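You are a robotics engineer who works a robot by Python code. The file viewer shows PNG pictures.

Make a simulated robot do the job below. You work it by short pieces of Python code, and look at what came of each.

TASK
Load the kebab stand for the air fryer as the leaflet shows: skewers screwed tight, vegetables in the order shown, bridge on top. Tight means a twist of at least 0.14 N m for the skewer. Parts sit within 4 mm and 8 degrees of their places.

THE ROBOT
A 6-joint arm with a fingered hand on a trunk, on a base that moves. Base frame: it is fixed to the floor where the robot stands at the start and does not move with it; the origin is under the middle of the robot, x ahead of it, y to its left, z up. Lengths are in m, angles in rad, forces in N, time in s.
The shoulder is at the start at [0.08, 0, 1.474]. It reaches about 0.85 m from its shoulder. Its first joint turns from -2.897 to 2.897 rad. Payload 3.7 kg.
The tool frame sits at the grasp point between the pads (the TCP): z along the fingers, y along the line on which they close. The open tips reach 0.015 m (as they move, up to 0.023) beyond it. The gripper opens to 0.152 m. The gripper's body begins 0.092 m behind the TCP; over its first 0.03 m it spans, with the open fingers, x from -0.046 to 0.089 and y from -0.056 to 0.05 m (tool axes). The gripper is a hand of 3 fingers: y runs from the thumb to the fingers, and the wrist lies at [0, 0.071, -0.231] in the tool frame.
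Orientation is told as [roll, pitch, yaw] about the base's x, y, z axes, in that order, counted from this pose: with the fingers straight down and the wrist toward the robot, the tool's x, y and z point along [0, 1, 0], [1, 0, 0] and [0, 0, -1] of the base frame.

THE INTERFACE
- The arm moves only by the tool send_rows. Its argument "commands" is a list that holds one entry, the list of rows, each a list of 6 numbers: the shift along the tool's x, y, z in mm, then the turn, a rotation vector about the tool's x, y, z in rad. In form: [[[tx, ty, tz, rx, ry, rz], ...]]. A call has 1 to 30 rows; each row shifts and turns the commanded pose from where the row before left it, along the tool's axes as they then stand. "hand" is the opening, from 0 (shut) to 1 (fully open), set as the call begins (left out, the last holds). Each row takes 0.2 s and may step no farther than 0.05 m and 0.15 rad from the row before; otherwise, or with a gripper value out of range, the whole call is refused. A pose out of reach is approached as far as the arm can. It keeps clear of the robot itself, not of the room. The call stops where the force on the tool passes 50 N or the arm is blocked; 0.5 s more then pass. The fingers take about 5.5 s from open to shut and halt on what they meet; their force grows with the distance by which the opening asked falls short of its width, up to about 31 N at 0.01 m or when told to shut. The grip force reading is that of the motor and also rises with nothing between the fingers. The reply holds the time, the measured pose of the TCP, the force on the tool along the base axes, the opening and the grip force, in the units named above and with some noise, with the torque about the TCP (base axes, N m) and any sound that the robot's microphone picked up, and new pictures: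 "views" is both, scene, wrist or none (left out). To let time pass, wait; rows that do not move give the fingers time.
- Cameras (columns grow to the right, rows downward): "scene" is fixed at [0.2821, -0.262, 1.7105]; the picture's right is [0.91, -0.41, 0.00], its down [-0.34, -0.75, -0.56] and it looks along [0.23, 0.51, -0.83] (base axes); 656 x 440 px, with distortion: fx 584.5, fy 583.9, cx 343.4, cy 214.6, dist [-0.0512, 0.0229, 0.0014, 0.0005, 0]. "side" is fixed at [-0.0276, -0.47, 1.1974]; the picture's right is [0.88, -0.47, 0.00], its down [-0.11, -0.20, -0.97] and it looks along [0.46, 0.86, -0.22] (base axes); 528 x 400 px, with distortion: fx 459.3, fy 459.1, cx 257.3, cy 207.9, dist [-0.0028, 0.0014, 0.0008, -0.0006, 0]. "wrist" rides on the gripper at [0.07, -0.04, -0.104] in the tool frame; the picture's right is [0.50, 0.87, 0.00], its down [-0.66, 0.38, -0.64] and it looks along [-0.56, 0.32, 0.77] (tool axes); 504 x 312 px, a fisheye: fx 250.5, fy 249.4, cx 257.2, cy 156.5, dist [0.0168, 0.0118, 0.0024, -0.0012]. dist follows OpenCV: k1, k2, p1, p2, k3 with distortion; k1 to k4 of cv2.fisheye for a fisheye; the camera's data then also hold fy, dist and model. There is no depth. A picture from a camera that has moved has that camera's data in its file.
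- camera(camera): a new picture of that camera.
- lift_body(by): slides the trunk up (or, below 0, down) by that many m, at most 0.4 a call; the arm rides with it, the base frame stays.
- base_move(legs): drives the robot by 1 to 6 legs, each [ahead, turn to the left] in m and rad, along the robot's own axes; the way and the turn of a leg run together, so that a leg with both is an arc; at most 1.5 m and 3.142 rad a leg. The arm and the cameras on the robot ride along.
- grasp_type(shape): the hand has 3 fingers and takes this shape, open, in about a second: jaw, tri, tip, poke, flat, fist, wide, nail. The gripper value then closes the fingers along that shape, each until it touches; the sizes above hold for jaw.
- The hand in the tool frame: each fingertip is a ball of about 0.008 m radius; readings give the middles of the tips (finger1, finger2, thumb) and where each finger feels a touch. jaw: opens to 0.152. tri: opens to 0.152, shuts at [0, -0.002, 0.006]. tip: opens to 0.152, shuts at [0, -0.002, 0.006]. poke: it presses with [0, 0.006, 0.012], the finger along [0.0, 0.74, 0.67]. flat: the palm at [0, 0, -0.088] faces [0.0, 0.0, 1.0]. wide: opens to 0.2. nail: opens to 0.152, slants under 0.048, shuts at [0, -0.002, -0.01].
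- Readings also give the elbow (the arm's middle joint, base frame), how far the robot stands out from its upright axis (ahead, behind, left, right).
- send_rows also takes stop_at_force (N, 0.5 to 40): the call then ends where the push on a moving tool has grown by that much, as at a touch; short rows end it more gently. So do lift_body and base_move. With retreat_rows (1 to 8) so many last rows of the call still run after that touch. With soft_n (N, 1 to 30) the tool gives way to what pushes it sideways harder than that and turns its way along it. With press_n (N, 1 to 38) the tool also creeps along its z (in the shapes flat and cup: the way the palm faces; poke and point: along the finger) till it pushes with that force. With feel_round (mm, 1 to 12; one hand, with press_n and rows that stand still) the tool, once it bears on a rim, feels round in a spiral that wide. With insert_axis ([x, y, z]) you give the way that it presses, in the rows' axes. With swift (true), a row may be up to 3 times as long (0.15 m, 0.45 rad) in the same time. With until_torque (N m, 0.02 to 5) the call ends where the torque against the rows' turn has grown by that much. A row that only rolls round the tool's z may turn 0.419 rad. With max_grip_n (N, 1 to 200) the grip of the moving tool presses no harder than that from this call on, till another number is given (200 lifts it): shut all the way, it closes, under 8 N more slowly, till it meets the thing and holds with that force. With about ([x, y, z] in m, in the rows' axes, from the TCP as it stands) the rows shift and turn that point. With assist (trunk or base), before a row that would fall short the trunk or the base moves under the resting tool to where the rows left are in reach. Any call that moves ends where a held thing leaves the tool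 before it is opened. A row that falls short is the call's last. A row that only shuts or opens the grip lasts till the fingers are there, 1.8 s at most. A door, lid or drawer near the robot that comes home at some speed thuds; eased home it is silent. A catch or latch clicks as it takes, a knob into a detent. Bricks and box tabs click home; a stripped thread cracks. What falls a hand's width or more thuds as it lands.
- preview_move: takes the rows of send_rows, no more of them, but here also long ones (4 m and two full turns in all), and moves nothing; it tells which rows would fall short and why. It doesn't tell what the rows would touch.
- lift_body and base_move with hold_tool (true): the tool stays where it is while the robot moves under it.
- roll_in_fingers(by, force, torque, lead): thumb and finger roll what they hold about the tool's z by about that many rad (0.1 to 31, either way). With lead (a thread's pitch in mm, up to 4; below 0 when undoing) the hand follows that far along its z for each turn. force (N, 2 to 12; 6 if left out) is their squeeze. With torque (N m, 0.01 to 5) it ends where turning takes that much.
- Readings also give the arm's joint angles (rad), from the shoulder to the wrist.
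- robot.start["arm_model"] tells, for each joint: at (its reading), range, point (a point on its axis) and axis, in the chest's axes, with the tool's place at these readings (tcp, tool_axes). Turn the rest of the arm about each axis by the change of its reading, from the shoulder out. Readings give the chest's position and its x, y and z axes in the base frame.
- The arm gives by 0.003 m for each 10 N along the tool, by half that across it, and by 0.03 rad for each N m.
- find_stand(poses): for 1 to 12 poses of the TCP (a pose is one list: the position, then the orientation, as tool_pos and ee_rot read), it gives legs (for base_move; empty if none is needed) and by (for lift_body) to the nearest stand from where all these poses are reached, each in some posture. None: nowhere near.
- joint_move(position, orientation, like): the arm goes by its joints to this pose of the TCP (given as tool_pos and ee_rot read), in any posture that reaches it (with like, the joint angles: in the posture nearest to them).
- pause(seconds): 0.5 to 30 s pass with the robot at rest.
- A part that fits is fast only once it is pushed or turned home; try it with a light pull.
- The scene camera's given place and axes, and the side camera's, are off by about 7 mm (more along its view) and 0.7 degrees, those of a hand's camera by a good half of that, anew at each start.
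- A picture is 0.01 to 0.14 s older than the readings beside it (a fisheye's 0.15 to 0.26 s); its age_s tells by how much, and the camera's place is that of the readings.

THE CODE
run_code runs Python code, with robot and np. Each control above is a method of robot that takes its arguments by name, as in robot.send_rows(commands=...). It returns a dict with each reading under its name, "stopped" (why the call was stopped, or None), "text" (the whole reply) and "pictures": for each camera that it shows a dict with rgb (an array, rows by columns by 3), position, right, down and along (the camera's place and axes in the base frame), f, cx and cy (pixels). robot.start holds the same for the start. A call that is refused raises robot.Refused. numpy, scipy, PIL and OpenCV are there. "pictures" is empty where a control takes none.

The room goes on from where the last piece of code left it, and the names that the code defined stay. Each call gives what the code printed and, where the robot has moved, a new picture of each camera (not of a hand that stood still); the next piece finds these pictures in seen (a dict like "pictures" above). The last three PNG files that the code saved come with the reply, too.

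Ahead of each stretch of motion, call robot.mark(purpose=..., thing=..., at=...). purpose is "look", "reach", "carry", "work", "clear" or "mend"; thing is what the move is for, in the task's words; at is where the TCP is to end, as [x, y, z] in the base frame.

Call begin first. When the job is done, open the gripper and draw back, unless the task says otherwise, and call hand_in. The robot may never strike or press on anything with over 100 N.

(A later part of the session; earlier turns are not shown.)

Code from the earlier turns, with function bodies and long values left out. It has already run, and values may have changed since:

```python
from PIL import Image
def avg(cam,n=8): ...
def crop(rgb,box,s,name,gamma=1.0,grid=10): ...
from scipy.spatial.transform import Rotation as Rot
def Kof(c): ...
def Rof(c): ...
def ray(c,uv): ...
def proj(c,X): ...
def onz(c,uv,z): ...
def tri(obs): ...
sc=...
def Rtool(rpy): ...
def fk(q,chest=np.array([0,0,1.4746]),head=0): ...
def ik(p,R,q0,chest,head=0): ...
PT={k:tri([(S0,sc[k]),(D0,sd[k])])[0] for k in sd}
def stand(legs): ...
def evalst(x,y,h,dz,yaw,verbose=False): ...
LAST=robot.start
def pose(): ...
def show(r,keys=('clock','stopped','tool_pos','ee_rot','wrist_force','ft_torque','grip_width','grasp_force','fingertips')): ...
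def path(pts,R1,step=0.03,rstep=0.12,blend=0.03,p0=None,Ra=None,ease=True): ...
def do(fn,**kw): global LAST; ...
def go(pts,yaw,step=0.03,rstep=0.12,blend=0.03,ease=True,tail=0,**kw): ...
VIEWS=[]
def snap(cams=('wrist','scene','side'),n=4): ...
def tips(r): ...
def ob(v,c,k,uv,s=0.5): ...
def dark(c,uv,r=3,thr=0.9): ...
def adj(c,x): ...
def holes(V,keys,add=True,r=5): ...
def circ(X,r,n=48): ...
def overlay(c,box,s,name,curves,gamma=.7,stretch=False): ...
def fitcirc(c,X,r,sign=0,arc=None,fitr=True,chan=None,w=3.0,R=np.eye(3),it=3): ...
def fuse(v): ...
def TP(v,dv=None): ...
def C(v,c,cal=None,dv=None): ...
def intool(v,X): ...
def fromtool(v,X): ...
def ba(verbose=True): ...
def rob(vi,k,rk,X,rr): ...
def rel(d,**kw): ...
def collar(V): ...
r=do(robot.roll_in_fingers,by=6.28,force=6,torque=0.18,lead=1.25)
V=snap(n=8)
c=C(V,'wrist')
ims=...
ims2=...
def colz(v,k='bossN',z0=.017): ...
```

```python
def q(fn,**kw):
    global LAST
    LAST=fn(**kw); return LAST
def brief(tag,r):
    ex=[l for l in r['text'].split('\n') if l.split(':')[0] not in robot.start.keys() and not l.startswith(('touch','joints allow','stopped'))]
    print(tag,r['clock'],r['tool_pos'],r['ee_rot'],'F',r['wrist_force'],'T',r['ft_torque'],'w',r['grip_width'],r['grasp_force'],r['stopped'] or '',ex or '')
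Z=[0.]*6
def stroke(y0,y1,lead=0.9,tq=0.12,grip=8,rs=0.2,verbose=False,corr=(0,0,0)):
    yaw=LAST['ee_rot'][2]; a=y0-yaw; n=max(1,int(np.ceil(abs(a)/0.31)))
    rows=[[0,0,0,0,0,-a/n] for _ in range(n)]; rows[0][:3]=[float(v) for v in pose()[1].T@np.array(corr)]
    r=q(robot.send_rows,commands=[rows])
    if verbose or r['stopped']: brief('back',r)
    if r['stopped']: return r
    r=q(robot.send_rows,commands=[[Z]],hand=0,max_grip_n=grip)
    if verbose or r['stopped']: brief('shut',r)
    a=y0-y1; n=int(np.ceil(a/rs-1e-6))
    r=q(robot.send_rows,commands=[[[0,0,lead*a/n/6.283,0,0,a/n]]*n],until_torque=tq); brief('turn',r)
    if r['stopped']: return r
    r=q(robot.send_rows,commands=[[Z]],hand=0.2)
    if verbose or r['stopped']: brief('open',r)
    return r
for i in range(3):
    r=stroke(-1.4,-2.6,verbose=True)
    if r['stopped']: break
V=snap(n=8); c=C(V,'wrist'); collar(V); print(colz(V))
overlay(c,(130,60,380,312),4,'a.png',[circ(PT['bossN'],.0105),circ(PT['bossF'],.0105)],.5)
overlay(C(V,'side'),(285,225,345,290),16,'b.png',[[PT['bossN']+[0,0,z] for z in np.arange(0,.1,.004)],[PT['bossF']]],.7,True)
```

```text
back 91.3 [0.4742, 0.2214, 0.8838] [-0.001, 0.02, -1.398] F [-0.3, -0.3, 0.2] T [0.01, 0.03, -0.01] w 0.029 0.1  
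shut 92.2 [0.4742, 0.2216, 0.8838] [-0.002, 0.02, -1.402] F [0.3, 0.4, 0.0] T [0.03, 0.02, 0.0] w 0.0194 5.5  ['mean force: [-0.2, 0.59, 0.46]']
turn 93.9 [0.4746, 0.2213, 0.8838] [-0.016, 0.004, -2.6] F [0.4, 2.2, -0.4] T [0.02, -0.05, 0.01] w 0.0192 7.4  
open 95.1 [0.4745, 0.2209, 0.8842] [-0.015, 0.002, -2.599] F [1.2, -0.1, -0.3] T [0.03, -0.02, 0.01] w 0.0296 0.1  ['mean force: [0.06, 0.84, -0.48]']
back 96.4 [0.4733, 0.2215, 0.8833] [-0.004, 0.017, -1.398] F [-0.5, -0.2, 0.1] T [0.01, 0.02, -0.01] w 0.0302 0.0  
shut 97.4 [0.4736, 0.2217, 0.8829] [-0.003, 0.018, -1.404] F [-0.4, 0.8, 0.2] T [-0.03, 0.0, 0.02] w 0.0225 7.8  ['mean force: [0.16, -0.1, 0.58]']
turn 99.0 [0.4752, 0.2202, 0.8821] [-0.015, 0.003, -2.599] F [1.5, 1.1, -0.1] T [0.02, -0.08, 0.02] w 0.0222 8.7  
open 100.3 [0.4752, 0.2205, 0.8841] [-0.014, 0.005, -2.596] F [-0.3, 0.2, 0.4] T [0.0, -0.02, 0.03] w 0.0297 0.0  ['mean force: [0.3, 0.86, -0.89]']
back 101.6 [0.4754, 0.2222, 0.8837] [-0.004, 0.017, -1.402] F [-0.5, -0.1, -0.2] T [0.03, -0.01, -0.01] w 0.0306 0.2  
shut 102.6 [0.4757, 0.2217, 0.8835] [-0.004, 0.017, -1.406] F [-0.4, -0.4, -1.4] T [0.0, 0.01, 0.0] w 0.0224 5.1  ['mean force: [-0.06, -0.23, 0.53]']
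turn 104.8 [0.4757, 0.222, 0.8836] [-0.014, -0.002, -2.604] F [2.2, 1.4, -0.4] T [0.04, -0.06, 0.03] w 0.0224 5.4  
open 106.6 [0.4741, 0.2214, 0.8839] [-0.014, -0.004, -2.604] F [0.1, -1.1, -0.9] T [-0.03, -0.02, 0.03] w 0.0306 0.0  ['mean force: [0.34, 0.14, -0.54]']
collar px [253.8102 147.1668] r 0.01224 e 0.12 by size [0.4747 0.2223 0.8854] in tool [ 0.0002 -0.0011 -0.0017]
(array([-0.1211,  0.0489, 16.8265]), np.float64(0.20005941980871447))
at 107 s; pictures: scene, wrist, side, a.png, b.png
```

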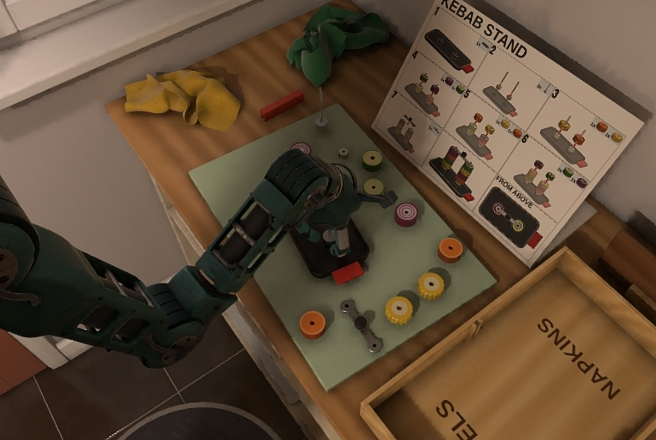

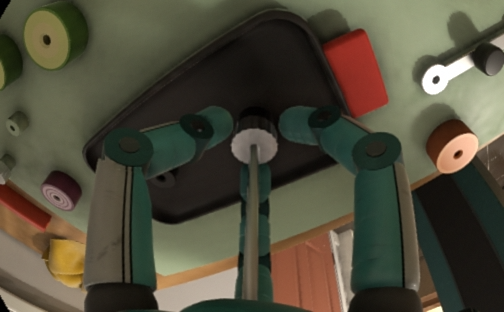

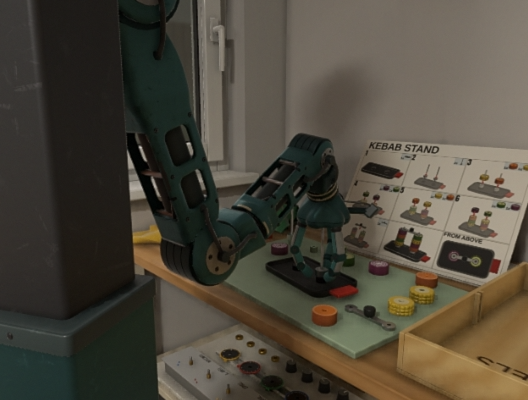

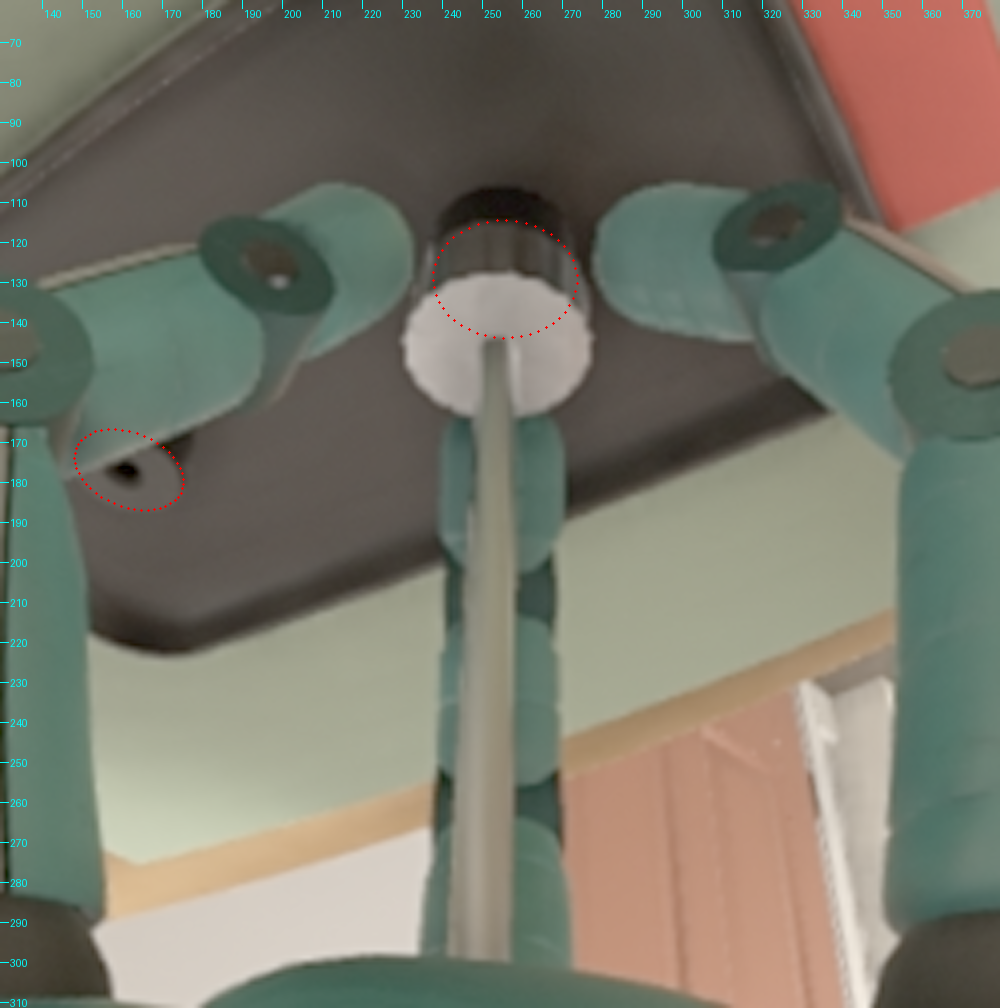

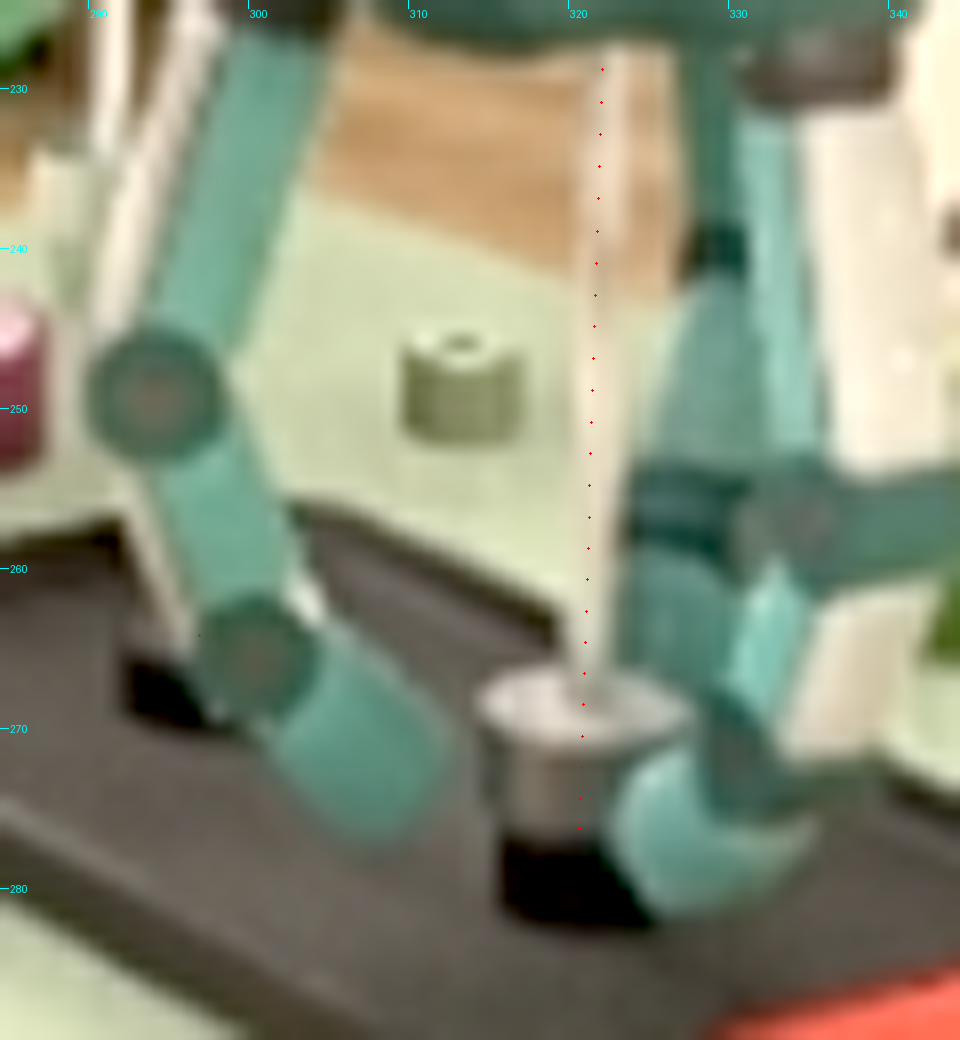

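```python
def back(y0,corr=None,level=False):
    p,R=pose(); yaw=LAST['ee_rot'][2]; rows=[]
    if corr is not None or level:
        d=np.clip(y0-yaw,-0.12,0.12); yaw+=d
        rv=Rot.from_matrix(R.T@Rtool([0,0,yaw])).as_rotvec() if level else [0,0,-d]
        rows.append([float(v) for v in [*(R.T@np.array(corr if corr is not None else (0,0,0))),*rv]])
    a=y0-yaw; n=max(1,int(np.ceil(abs(a)/0.31)))
    return q(robot.send_rows,commands=[rows+[[0,0,0,0,0,-a/n] for _ in range(n)]])
def stroke(y0,y1,lead=0.85,tq=0.12,grip=8,rs=0.2,verbose=False,corr=None,level=False):
    if y0 is not None:
        r=back(y0,corr,level)
        if verbose or r['stopped']: brief('back',r)
        if r['stopped']: return r
        r=q(robot.send_rows,commands=[[Z]],hand=0,max_grip_n=grip)
        if verbose or r['stopped']: brief('shut',r)
    else: y0=LAST['ee_rot'][2]
    a=y0-y1; n=int(np.ceil(a/rs-1e-6))
    r=q(robot.send_rows,commands=[[[0,0,lead*a/n/6.283,0,0,a/n]]*n],until_torque=tq); brief('turn',r)
    if r['stopped'] or r['ft_torque'][2]>0.085:
        r['stopped']=r['stopped'] or 'torque seen'; return r
    r=q(robot.send_rows,commands=[[Z]],hand=0.2)
    if verbose or r['stopped']: brief('open',r)
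    return r
for i in range(8):
    r=stroke(-1.4,-2.6,corr=(-0.3,0.2,-0.6) if i==0 else None,level=(i==0))
    if r['stopped']: break
def check(k='bossN'):
    V=snap(n=8); c=C(V,'wrist'); collar(V); print(colz(V,k,0.015))
    overlay(c,(130,60,380,312),4,'a.png',[circ(PT['bossN'],.0105),circ(PT['bossF'],.0105)],.5)
    overlay(C(V,'side'),(280,225,340,290),16,'b.png',[[PT[k]+[0,0,z] for z in np.arange(0,.1,.004)],[PT['bossF'],PT['bossN']]],.7,True)
    return V
V=check()
```

```text
turn 110.9 [0.4752, 0.2216, 0.8831] [-0.002, 0.005, -2.603] F [-1.0, 0.4, 0.0] T [0.0, -0.01, 0.03] w 0.0214 5.7  
turn 116.0 [0.4754, 0.2223, 0.8835] [-0.005, 0.007, -2.605] F [0.0, 3.3, 0.8] T [0.0, 0.01, 0.04] w 0.0198 7.9  
turn 121.1 [0.4752, 0.2219, 0.8825] [0.001, 0.008, -2.602] F [2.1, 1.4, -0.4] T [-0.01, -0.04, 0.02] w 0.019 6.4  
turn 126.7 [0.4743, 0.2212, 0.8826] [-0.002, 0.007, -2.595] F [-0.4, -0.5, 0.5] T [0.01, 0.02, 0.01] w 0.0215 8.0  
turn 132.4 [0.4747, 0.2218, 0.8837] [-0.006, 0.005, -2.6] F [0.4, 1.6, 0.5] T [0.0, -0.07, 0.03] w 0.0192 7.9  
turn 138.3 [0.4756, 0.2215, 0.8827] [-0.005, 0.008, -2.607] F [0.9, 2.8, 0.2] T [0.02, 0.04, 0.03] w 0.0204 8.0  
turn 143.5 [0.4749, 0.2227, 0.8831] [-0.004, 0.006, -2.605] F [0.1, 2.5, -0.5] T [0.0, -0.02, 0.01] w 0.0217 8.0  
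turn 148.7 [0.4754, 0.2206, 0.8814] [-0.001, 0.01, -2.607] F [2.2, 2.0, 0.5] T [0.03, -0.03, 0.05] w 0.0196 7.9  
collar px [253.9976 147.5022] r 0.01218 e 0.17 by size [0.4743 0.2217 0.8847] in tool [-0.0003 -0.0007 -0.0012]
(array([-0.0847,  0.0342, 14.9581]), np.float64(0.19625917842781673))
at 150 s; pictures: scene, wrist, side, a.png, b.png
```

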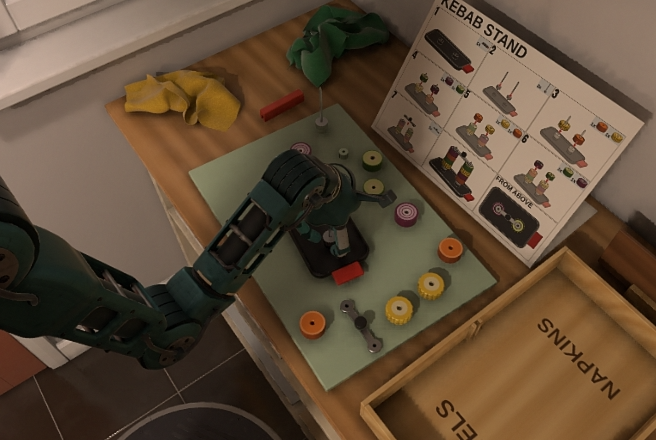

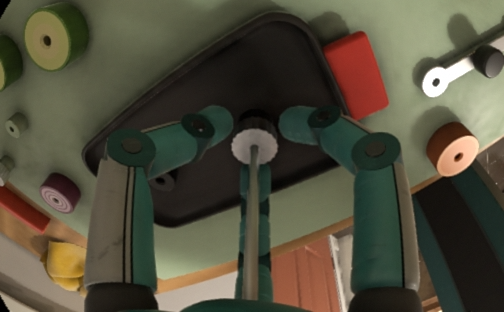

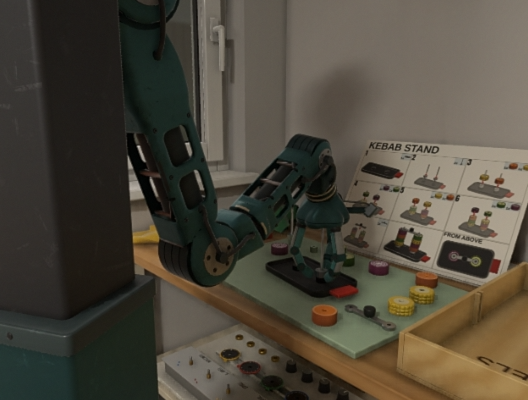

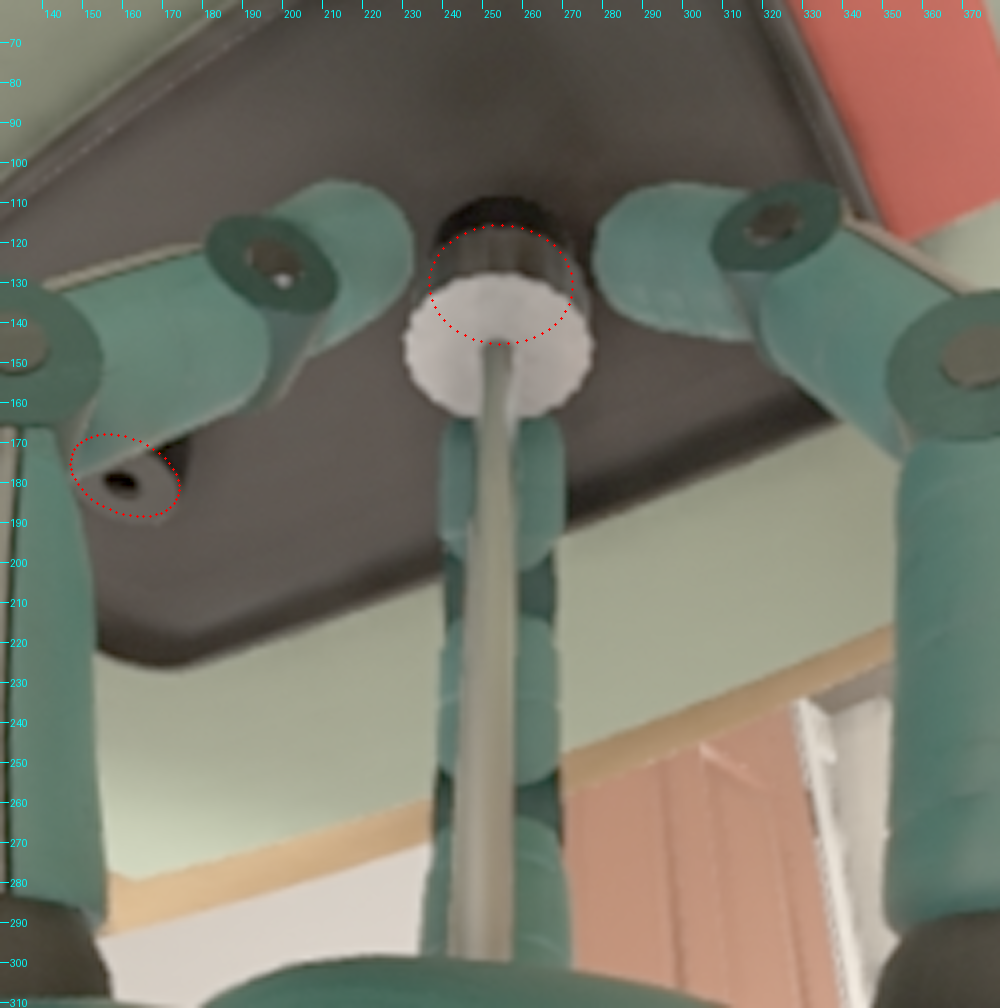

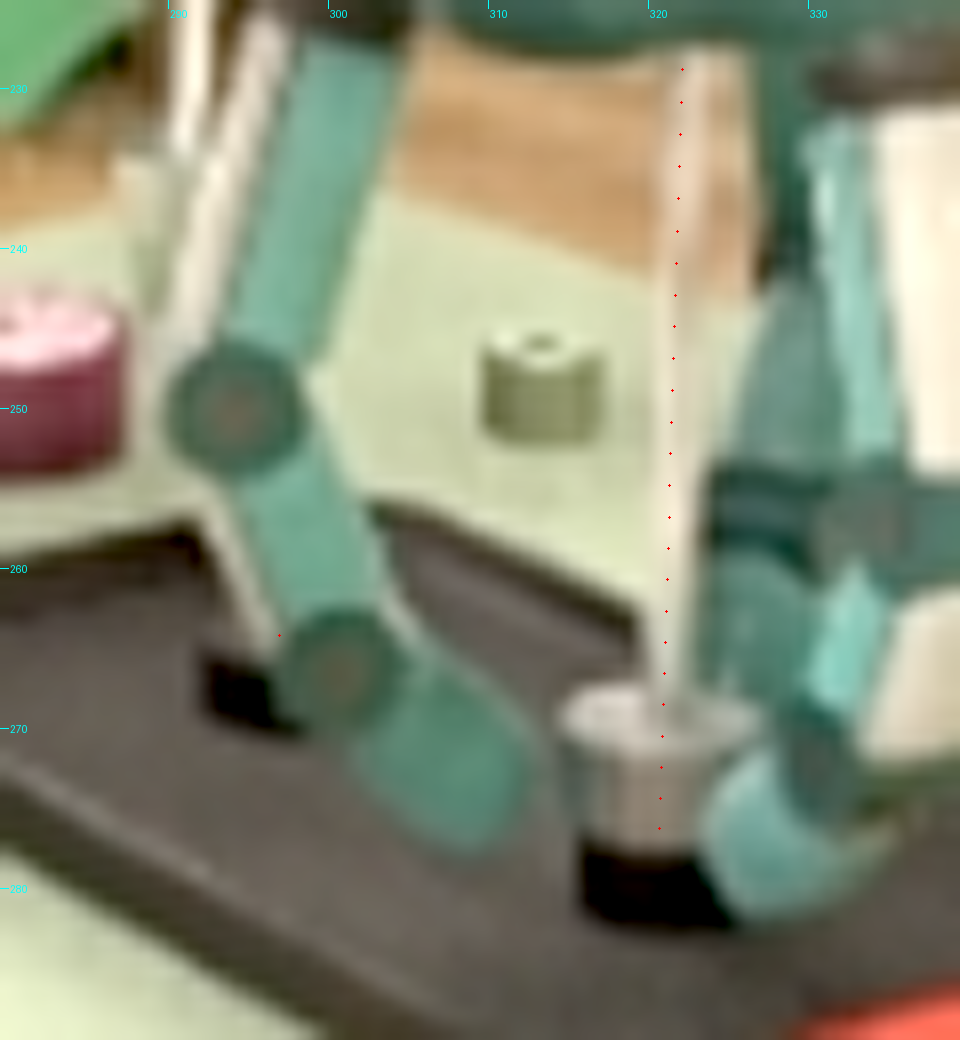

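```python
for i in range(12):
    r=stroke(-1.4,-2.6,lead=1.1,corr=(0.1,0.4,-0.7) if i==0 else None)
    if r['stopped']: break
print(i)
V=check()
```

```text
turn 154.1 [0.4758, 0.2221, 0.8819] [0.001, 0.008, -2.601] F [1.0, 1.5, 0.1] T [-0.01, -0.01, 0.04] w 0.0206 7.9  
turn 159.1 [0.4746, 0.2227, 0.8813] [-0.007, 0.003, -2.603] F [0.2, 3.0, -0.9] T [0.0, 0.05, 0.03] w 0.0216 8.0  
turn 164.4 [0.4746, 0.2208, 0.8822] [0.001, 0.008, -2.604] F [2.1, 2.2, 0.3] T [0.0, -0.07, 0.0] w 0.0215 8.3  
turn 169.3 [0.4754, 0.2218, 0.8817] [-0.005, 0.004, -2.602] F [1.9, -0.9, -0.7] T [-0.04, -0.02, 0.03] w 0.0214 8.1  
turn 174.7 [0.474, 0.2219, 0.8809] [-0.003, 0.005, -2.603] F [0.2, -1.0, 0.0] T [0.0, -0.02, 0.01] w 0.0208 5.5  
turn 179.7 [0.4749, 0.2217, 0.8807] [0.0, 0.007, -2.224] F [-0.7, -0.3, 0.2] T [0.0, -0.01, -0.1] w 0.0204 8.8 stopped in row 6: the torque grew by the amount asked; the commanded pose is now the measured one 
5
collar px [256.4179 149.2619] r 0.01224 e 0.19 by size [0.4741 0.2209 0.8826] in tool [-0.0003  0.0008 -0.0017]
(array([ 0.0956, -0.0387, 13.1626]), np.float64(0.09156435304434445))
at 180 s; pictures: scene, wrist, side, a.png, b.png
```

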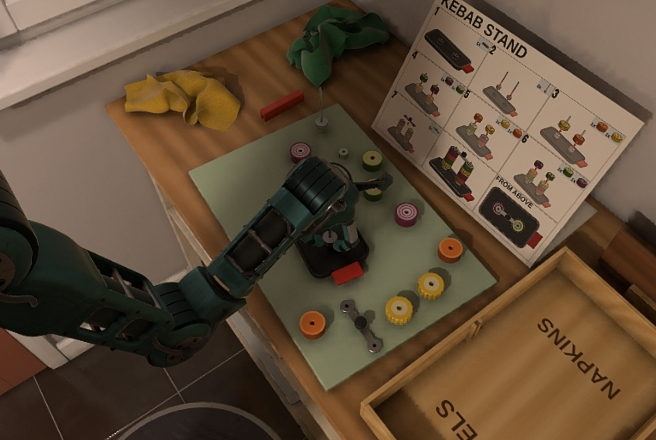

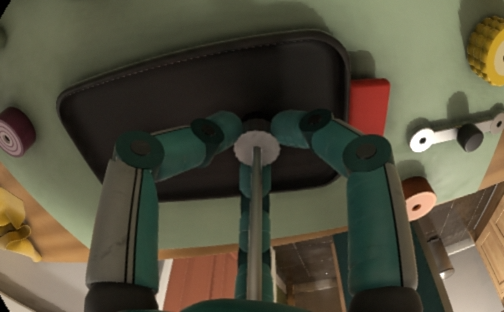

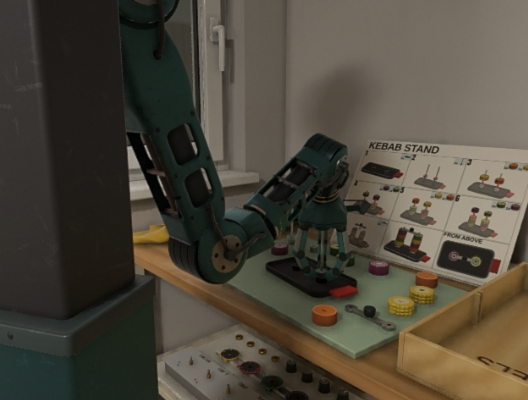

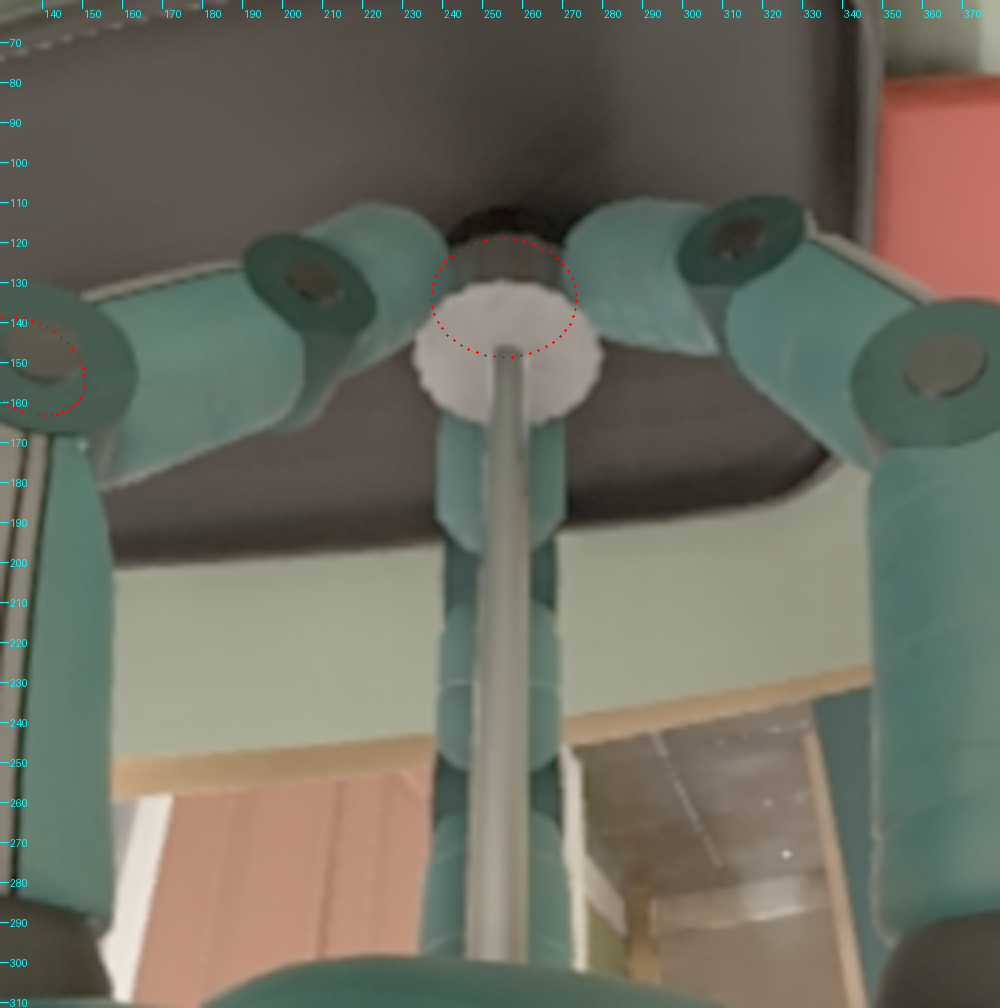

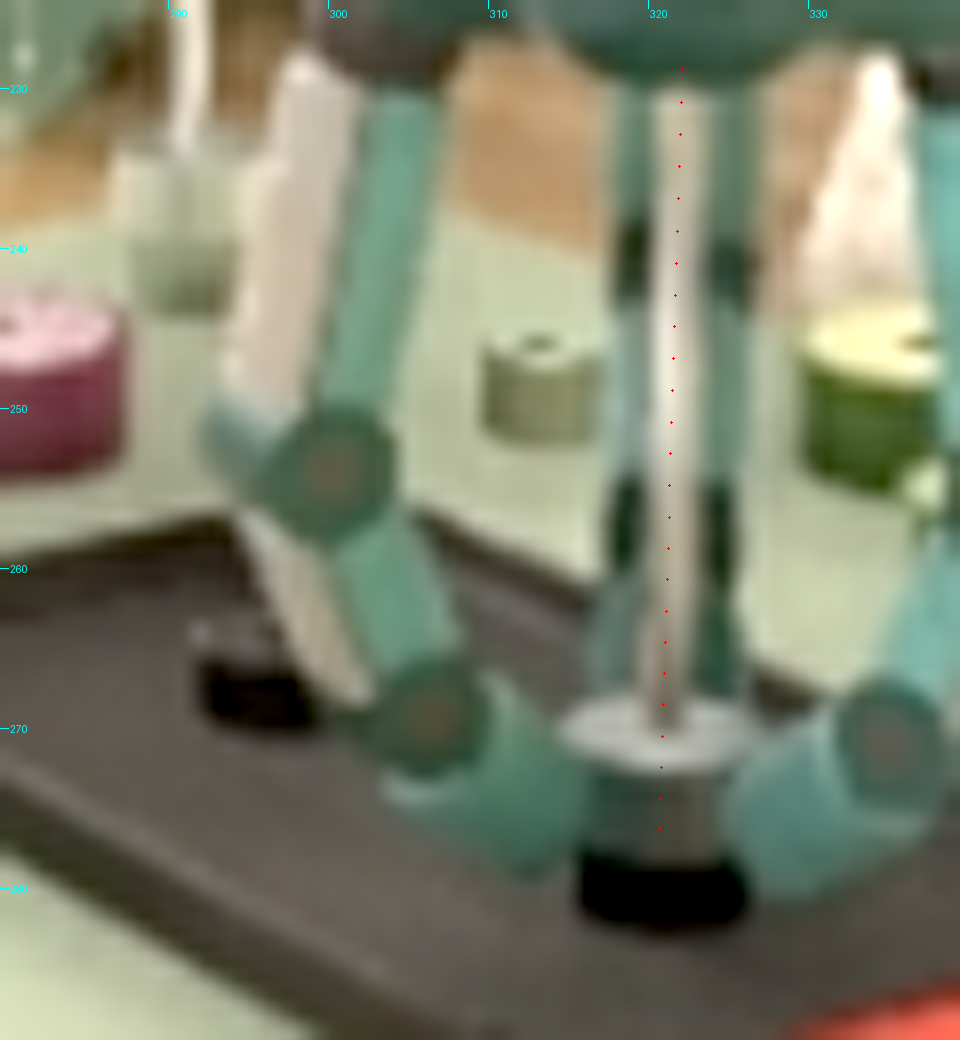

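```python
def tighten(target=0.19,ymin=-2.62,grip=18,da=0.05):
    r=q(robot.send_rows,commands=[[Z]],hand=0,max_grip_n=grip); brief('grip',r)
    while LAST['ee_rot'][2]-da>ymin:
        r=q(robot.send_rows,commands=[[[0,0,0,0,0,da/2]]*2]); brief('t',r)
        if r['ft_torque'][2]>=target or r['stopped']: break
    return r
r=tighten()
V=check()
```

```text
grip 180.3 [0.475, 0.2216, 0.8805] [-0.001, 0.005, -2.226] F [0.6, 0.1, 0.1] T [0.01, 0.0, -0.12] w 0.02 18.6  ['mean force: [-0.15, -0.17, 0.21]']
t 181.0 [0.4751, 0.2216, 0.8804] [0.0, 0.004, -2.268] F [0.1, -0.7, 0.3] T [-0.05, -0.01, 0.04] w 0.0202 17.8  
t 182.3 [0.4749, 0.2215, 0.8807] [0.001, 0.003, -2.317] F [1.6, -0.4, 0.4] T [0.01, -0.02, 0.22] w 0.0202 17.3  
collar px [256.1006 149.366 ] r 0.01223 e 0.22 by size [0.4739 0.2213 0.8824] in tool [-0.0006  0.0007 -0.0016]
(array([ 0.1801, -0.0729, 13.0413]), np.float64(0.014947668138689578))
at 182 s; pictures: scene, wrist, side, a.png, b.png
```

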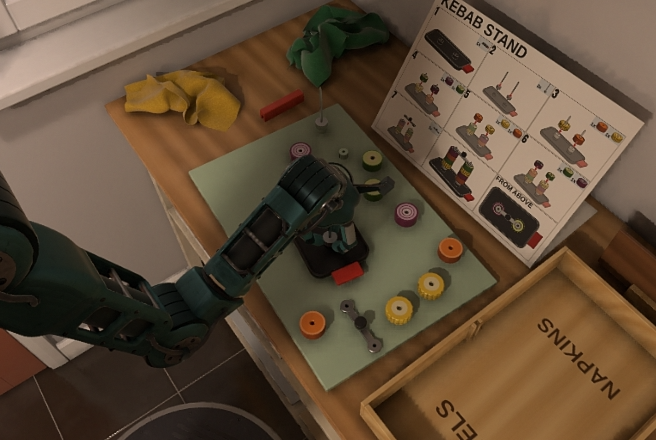

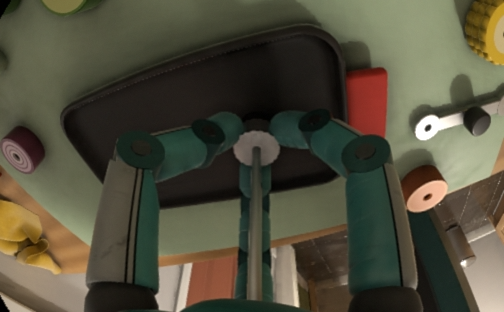

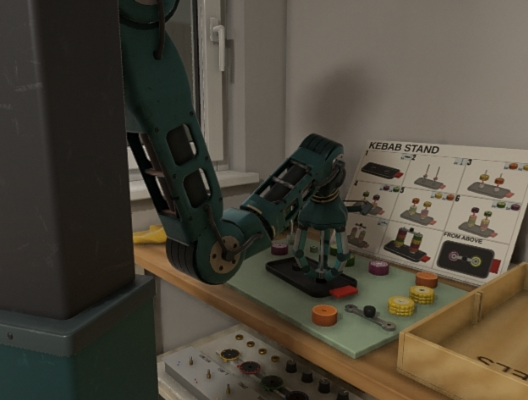

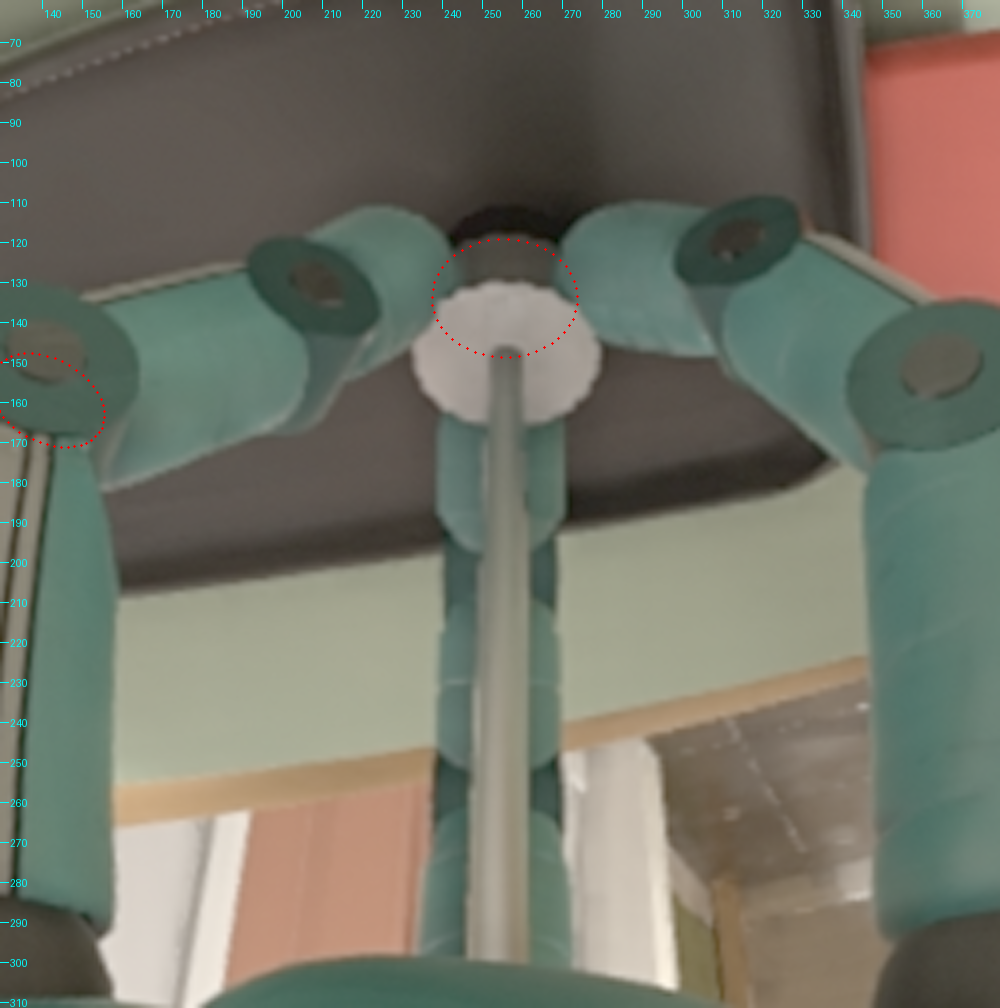

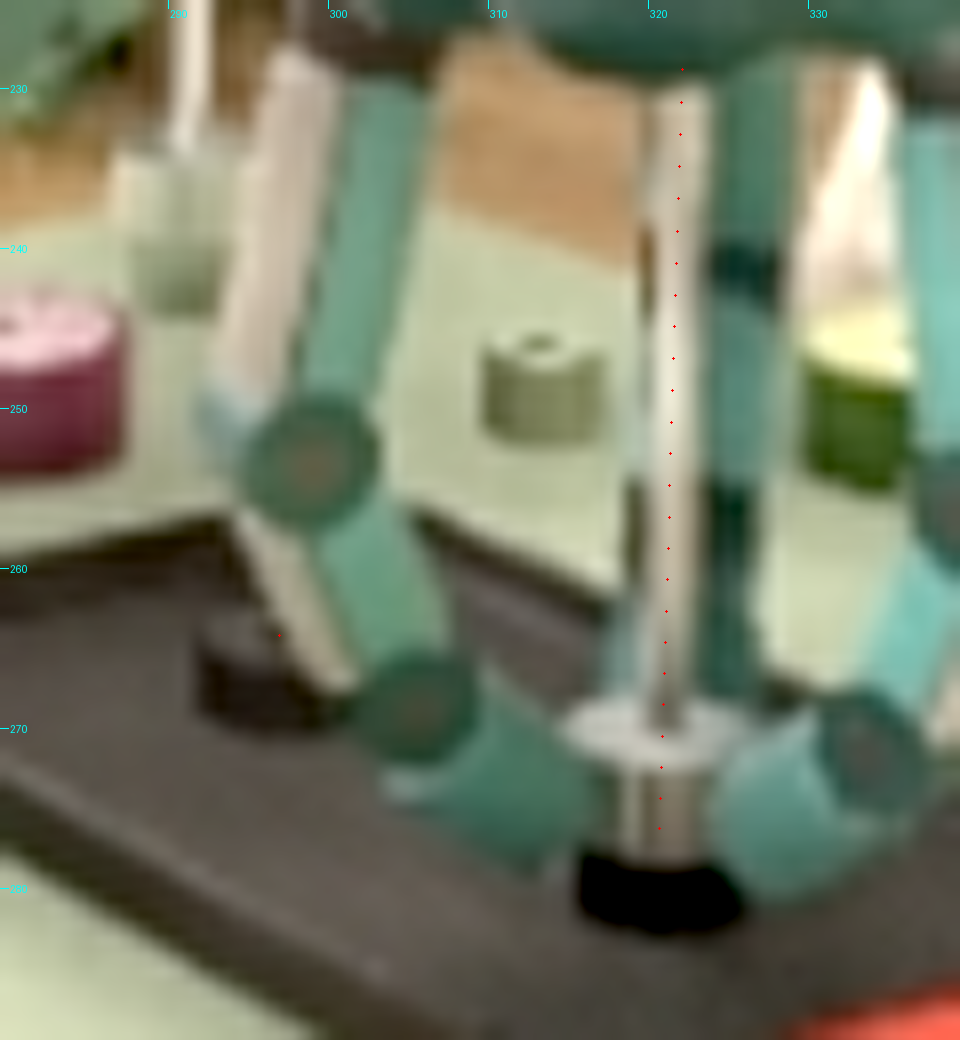

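```python
r=q(robot.pause,seconds=0.5); brief('hold',r)
if r['ft_torque'][2]>0.17:
    robot.mark(purpose='clear',thing='first skewer',at=[0.4745,0.2216,0.99])
    r=q(robot.send_rows,commands=[[Z]],hand=0.22); brief('open',r)
    robot.mark(purpose='reach',thing='second skewer',at=[0.567,0.4767,0.878])
    p,R=pose(); x,y=PT['sk1'][:2]
    pts=[[p[0],p[1],1.005],[x,y,1.005],[x,y,0.925]]
    rows=path(pts,Rtool([0,0,-2.28]),step=0.028,blend=[0.035,0.02])
    t=robot.preview_move(commands=[rows])['text']; print(len(rows),t)
    if t.startswith('every'):
        r=do(robot.send_rows,commands=[rows],hand=0.33); print(r['joint angles'],r['chest position'])
        V=snap(); c=C(V,'wrist'); X,rr,e=fitcirc(c,PT['sk1'],.0123,-1,chan=[1,-1,1],w=4); print(X-PT['sk1'],rr,e,X-TP(V)[0])
        overlay(c,(130,60,380,312),4,'a.png',[circ(X,rr),[PT['sk1t']]],.7)
```

```text
hold 182.8 [0.4749, 0.2216, 0.8807] [0.001, 0.003, -2.317] F [-1.8, 0.2, -0.3] T [-0.01, -0.02, 0.16] w 0.0202 18.4  ['mean force: [-0.52, -0.31, -0.18]']
at 183 s; pictures: scene, wrist, side
```

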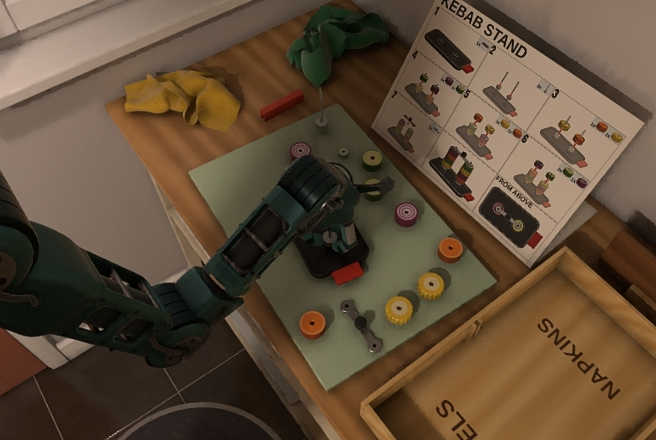

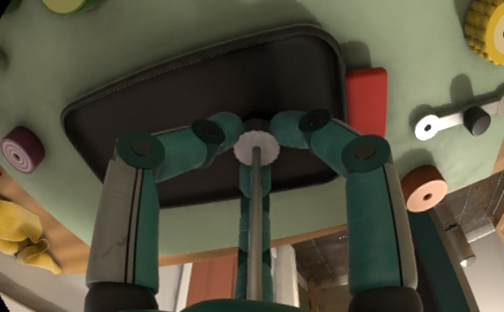

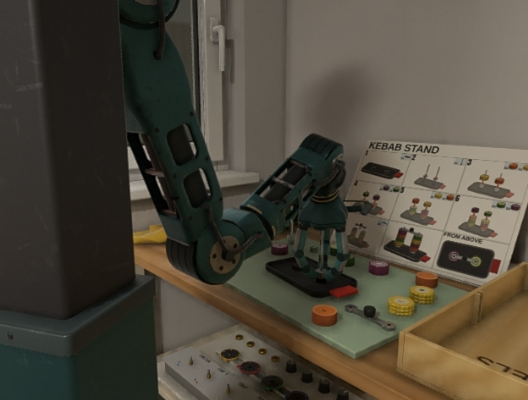

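```python
r=q(robot.send_rows,commands=[[[0,0,0,0,0,0.014]]*2]); brief('t',r)
for i in range(2): r=q(robot.send_rows,commands=[[Z]]); brief('hold',r)
```

```text
t 183.4 [0.4749, 0.2216, 0.8806] [0.001, 0.0, -2.338] F [-0.3, -0.3, -1.4] T [0.01, -0.04, 0.23] w 0.0202 17.7  
hold 183.6 [0.4749, 0.2216, 0.8806] [0.001, 0.0, -2.338] F [-0.7, -0.4, 0.6] T [0.01, 0.01, 0.17] w 0.0202 18.2  ['mean force: [-0.73, -0.19, 0.37]']
hold 183.9 [0.4749, 0.2216, 0.8806] [0.001, 0.0, -2.338] F [-1.6, -0.3, -0.3] T [0.0, 0.01, 0.21] w 0.0202 18.5  ['mean force: [-0.92, -0.09, -0.1]']
at 184 s; pictures: scene, wrist, side
```

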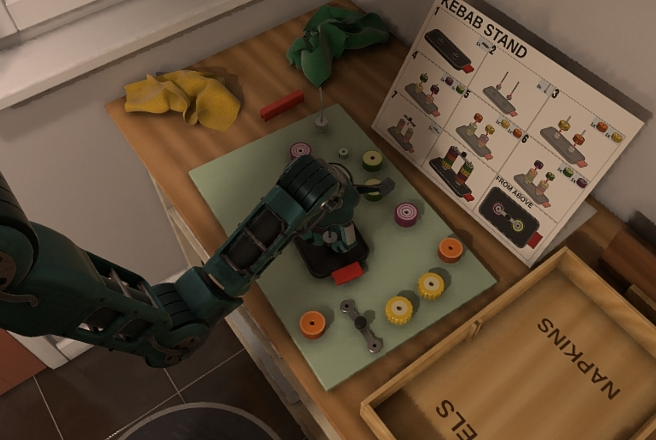

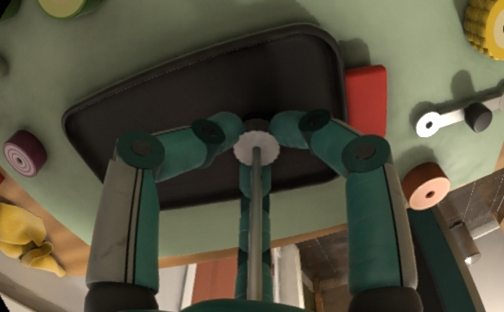

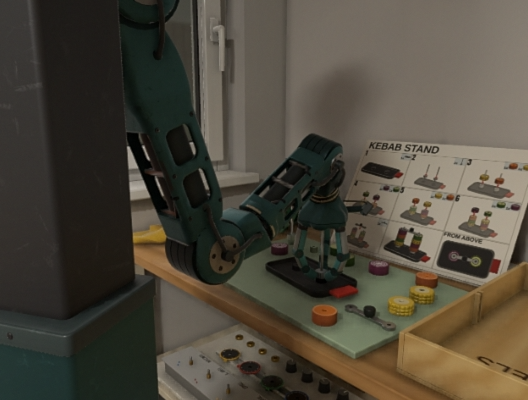

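```python
robot.mark(purpose='clear',thing='first skewer',at=[0.4745,0.2216,0.881])
r=q(robot.send_rows,commands=[[Z]],hand=0.22); brief('open',r)
robot.mark(purpose='reach',thing='second skewer',at=[0.567,0.4767,0.878])
p,R=pose(); x,y=PT['sk1'][:2]
pts=[[p[0],p[1],1.005],[x,y,1.005],[x,y,0.925]]
rows=path(pts,Rtool([0,0,-2.28]),step=0.028,blend=[0.035,0.02])
t=robot.preview_move(commands=[rows])['text']; print(len(rows),t)
if t.startswith('every'):
    r=do(robot.send_rows,commands=[rows],hand=0.33); print(r['joint angles'],r['chest position'])
    V=snap(); c=C(V,'wrist'); X,rr,e=fitcirc(c,PT['sk1'],.0123,-1,chan=[1,-1,1],w=4); print(X-PT['sk1'],rr,e,X-TP(V)[0])
    overlay(c,(130,60,380,312),4,'a.png',[circ(X,rr),[PT['sk1t']]],.7)
```

```text
open 185.7 [0.475, 0.2215, 0.8811] [0.0, 0.004, -2.347] F [-1.2, 0.6, 0.0] T [0.02, 0.02, 0.02] w 0.0328 0.0  ['mean force: [-0.29, 0.02, -0.68]']
19 every row is in reach
fingertips at the last pose, as now bent (base frame): [[0.576, 0.452, 0.92], [0.543, 0.481, 0.92], [0.584, 0.495, 0.921]]
clock=190.0; stopped=None; tool_pos=[0.5685, 0.4774, 0.9261]; ee_rot=[-0.001, 0.003, -2.287]; wrist_force=[0.1, 0.4, 0.1]; ft_torque=[0.0, 0.01, 0.02]; grip_width=0.0496; grasp_force=0.1; fingertips=[[0.0293, 0.0164, 0.0053], [-0.0293, 0.0174, 0.0058], [-0.0003, -0.0341, 0.0058]]
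    ["joints allow a turn about the tool's z of: [0.0, -0.698]"]
[0.094, 0.871, 0.0, 0.913, 0.14, -1.096, 2.929] [0.0331, 0.0312, 1.3285]
[-0.0007  0.0009  0.    ] 0.012356534989882146 0.10291978479543695 [-0.0019  0.     -0.0469]
at 190 s; pictures: scene, wrist, side, a.png
```

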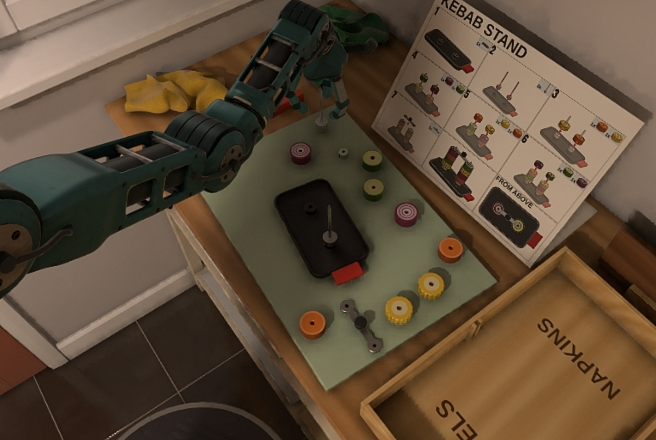

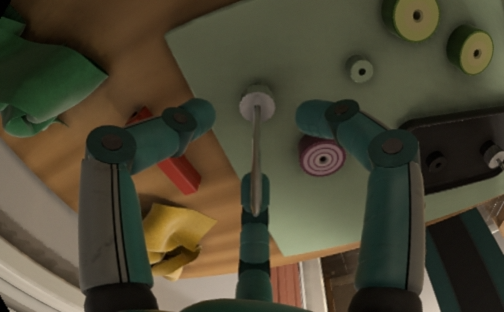

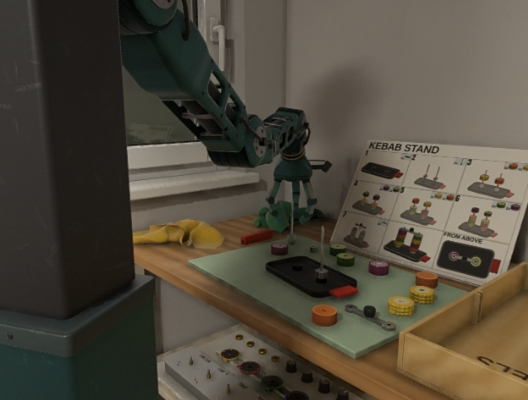

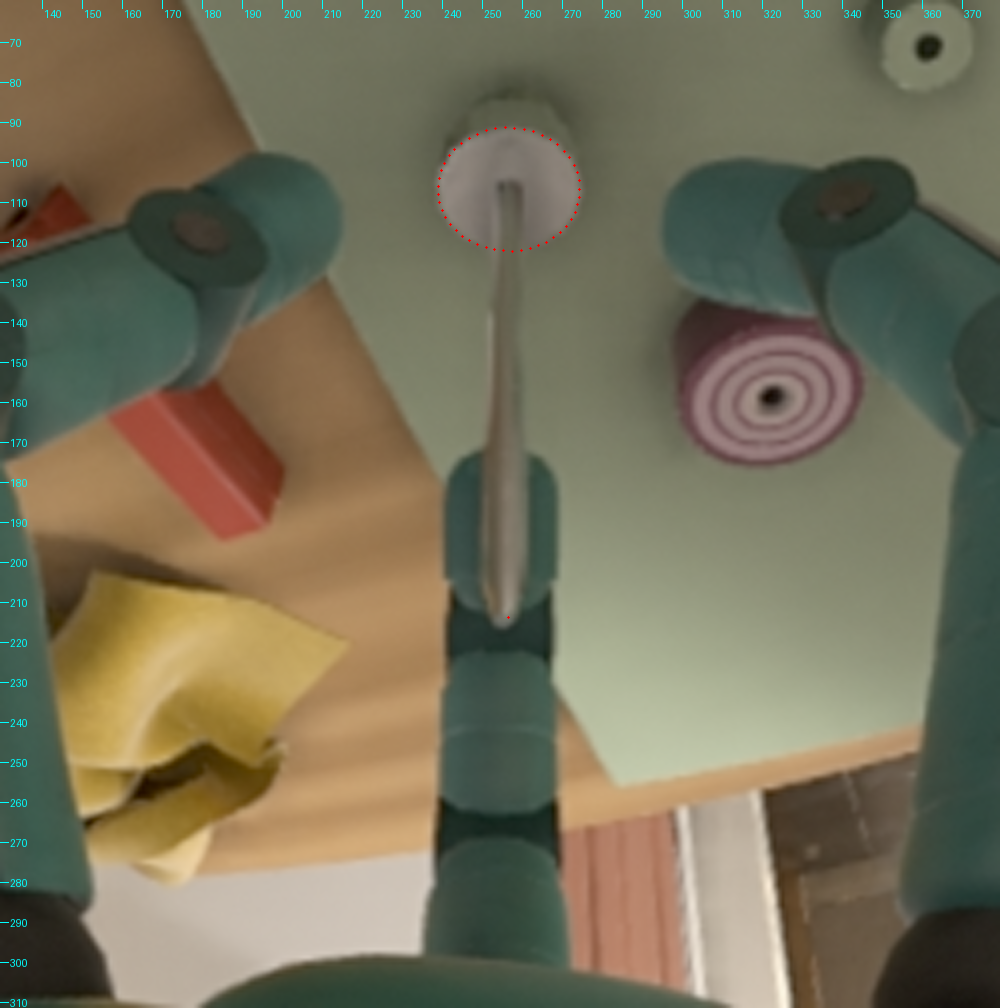

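```python
print('bossF now',dark(V['scene'],sc['bossF'],3)-sc['bossF'])
r=rel([-0.0018,0,-0.0488],step=0.012,hand=0.24,stop_at_force=4)
V=snap(); Y=collar(V); d=intool(V,Y)
if not r['stopped'] and np.hypot(*d[:2])<0.0025 and -0.0045<d[2]<0.001:
    r=do(robot.send_rows,commands=[[Z]],hand=0,max_grip_n=12)
    if 0.017<r['grip_width']<0.026:
        robot.mark(purpose='carry',thing='second skewer',at=[0.4708,0.3015,0.885])
        p,R=pose(); x,y=PT['bossF'][:2]
        rows=path([p+[0,0,.016]],R,step=.006,ease=False)
        rows+=path([p+[0,0,.042],[x,y,0.919],[x,y,0.906]],Rtool([0,0,-1.85]),step=.025,blend=[.013,.007],p0=p+[0,0,.016],Ra=R)
        r=do(robot.send_rows,commands=[rows])
        V=snap(n=8); c=C(V,'wrist'); Y=collar(V); holes(V,['bossF'],add=False,r=7); print(PT['bossF']-Y)
        overlay(c,(190,60,330,312),5,'a.png',[circ(PT['bossF'],.0105),circ(Y,.0123)],.5)
        overlay(C(V,'side'),(275,205,335,280),14,'b.png',[[PT['bossF']+[0,0,z] for z in np.arange(0,.14,.005)]],.7,True)
```

```text
bossF now [-0.2276  0.077 ]
clock=192.4; stopped=None; tool_pos=[0.566, 0.4765, 0.8776]; ee_rot=[-0.001, 0.003, -2.286]; wrist_force=[0.1, 1.0, 0.7]; ft_torque=[-0.02, -0.02, -0.02]; grip_width=0.0363; grasp_force=0.1; fingertips=[[0.0217, 0.0127, 0.0049], [-0.0229, 0.0127, 0.0057], [0.0002, -0.0255, 0.0058]]
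    ["joints allow a turn about the tool's z of: [0.0, -0.524]"]
collar px [254.5653 146.9249] r 0.0122 e 0.19 by size [0.567  0.4767 0.8788] in tool [ 0.0003 -0.0007 -0.0014]
clock=194.0; stopped=None; tool_pos=[0.5662, 0.4766, 0.8773]; ee_rot=[-0.001, 0.005, -2.286]; wrist_force=[0.2, 1.1, 0.5]; ft_torque=[-0.01, 0.0, -0.02]; grip_width=0.0199; grasp_force=8.1; fingertips=[[0.0159, 0.0084, 0.0069], [-0.0146, 0.0088, 0.0056], [0.0003, -0.0177, 0.0062]]
    ['mean force: [0.02, 0.08, 0.36]', 'touch: [[0.0115, 0.0071, 0.0065], [-0.0103, 0.0059, 0.006], [0.0008, -0.0119, 0.0061]]', "joints allow a turn about the tool's z of: [0.0, -0.524]"]
clock=197.5; stopped=None; tool_pos=[0.4707, 0.2995, 0.9069]; ee_rot=[-0.004, -0.006, -1.848]; wrist_force=[-0.3, 0.4, -1.1]; ft_torque=[-0.05, 0.01, -0.03]; grip_width=0.0199; grasp_force=11.5; fingertips=[[0.0161, 0.0091, 0.0066], [-0.0146, 0.0088, 0.0056], [0.0003, -0.0177, 0.0062]]
    ['touch: [[0.011, 0.0068, 0.0065], [-0.0102, 0.0076, 0.0056], [-0.0005, -0.0118, 0.0067]]', "joints allow a turn about the tool's z of: [0.524, -0.698]"]
collar px [256.2433 149.368 ] r 0.01244 e 0.2 by size [0.471  0.2992 0.9106] in tool [ 0.0007  0.0001 -0.0034]
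bossF [252.9175 109.709 ] [1.0474 0.9877] [-0.5603 -0.8571  0.    ]
[-0.0002  0.0023 -0.0415]
at 197 s; pictures: scene, wrist, side, a.png, b.png
```

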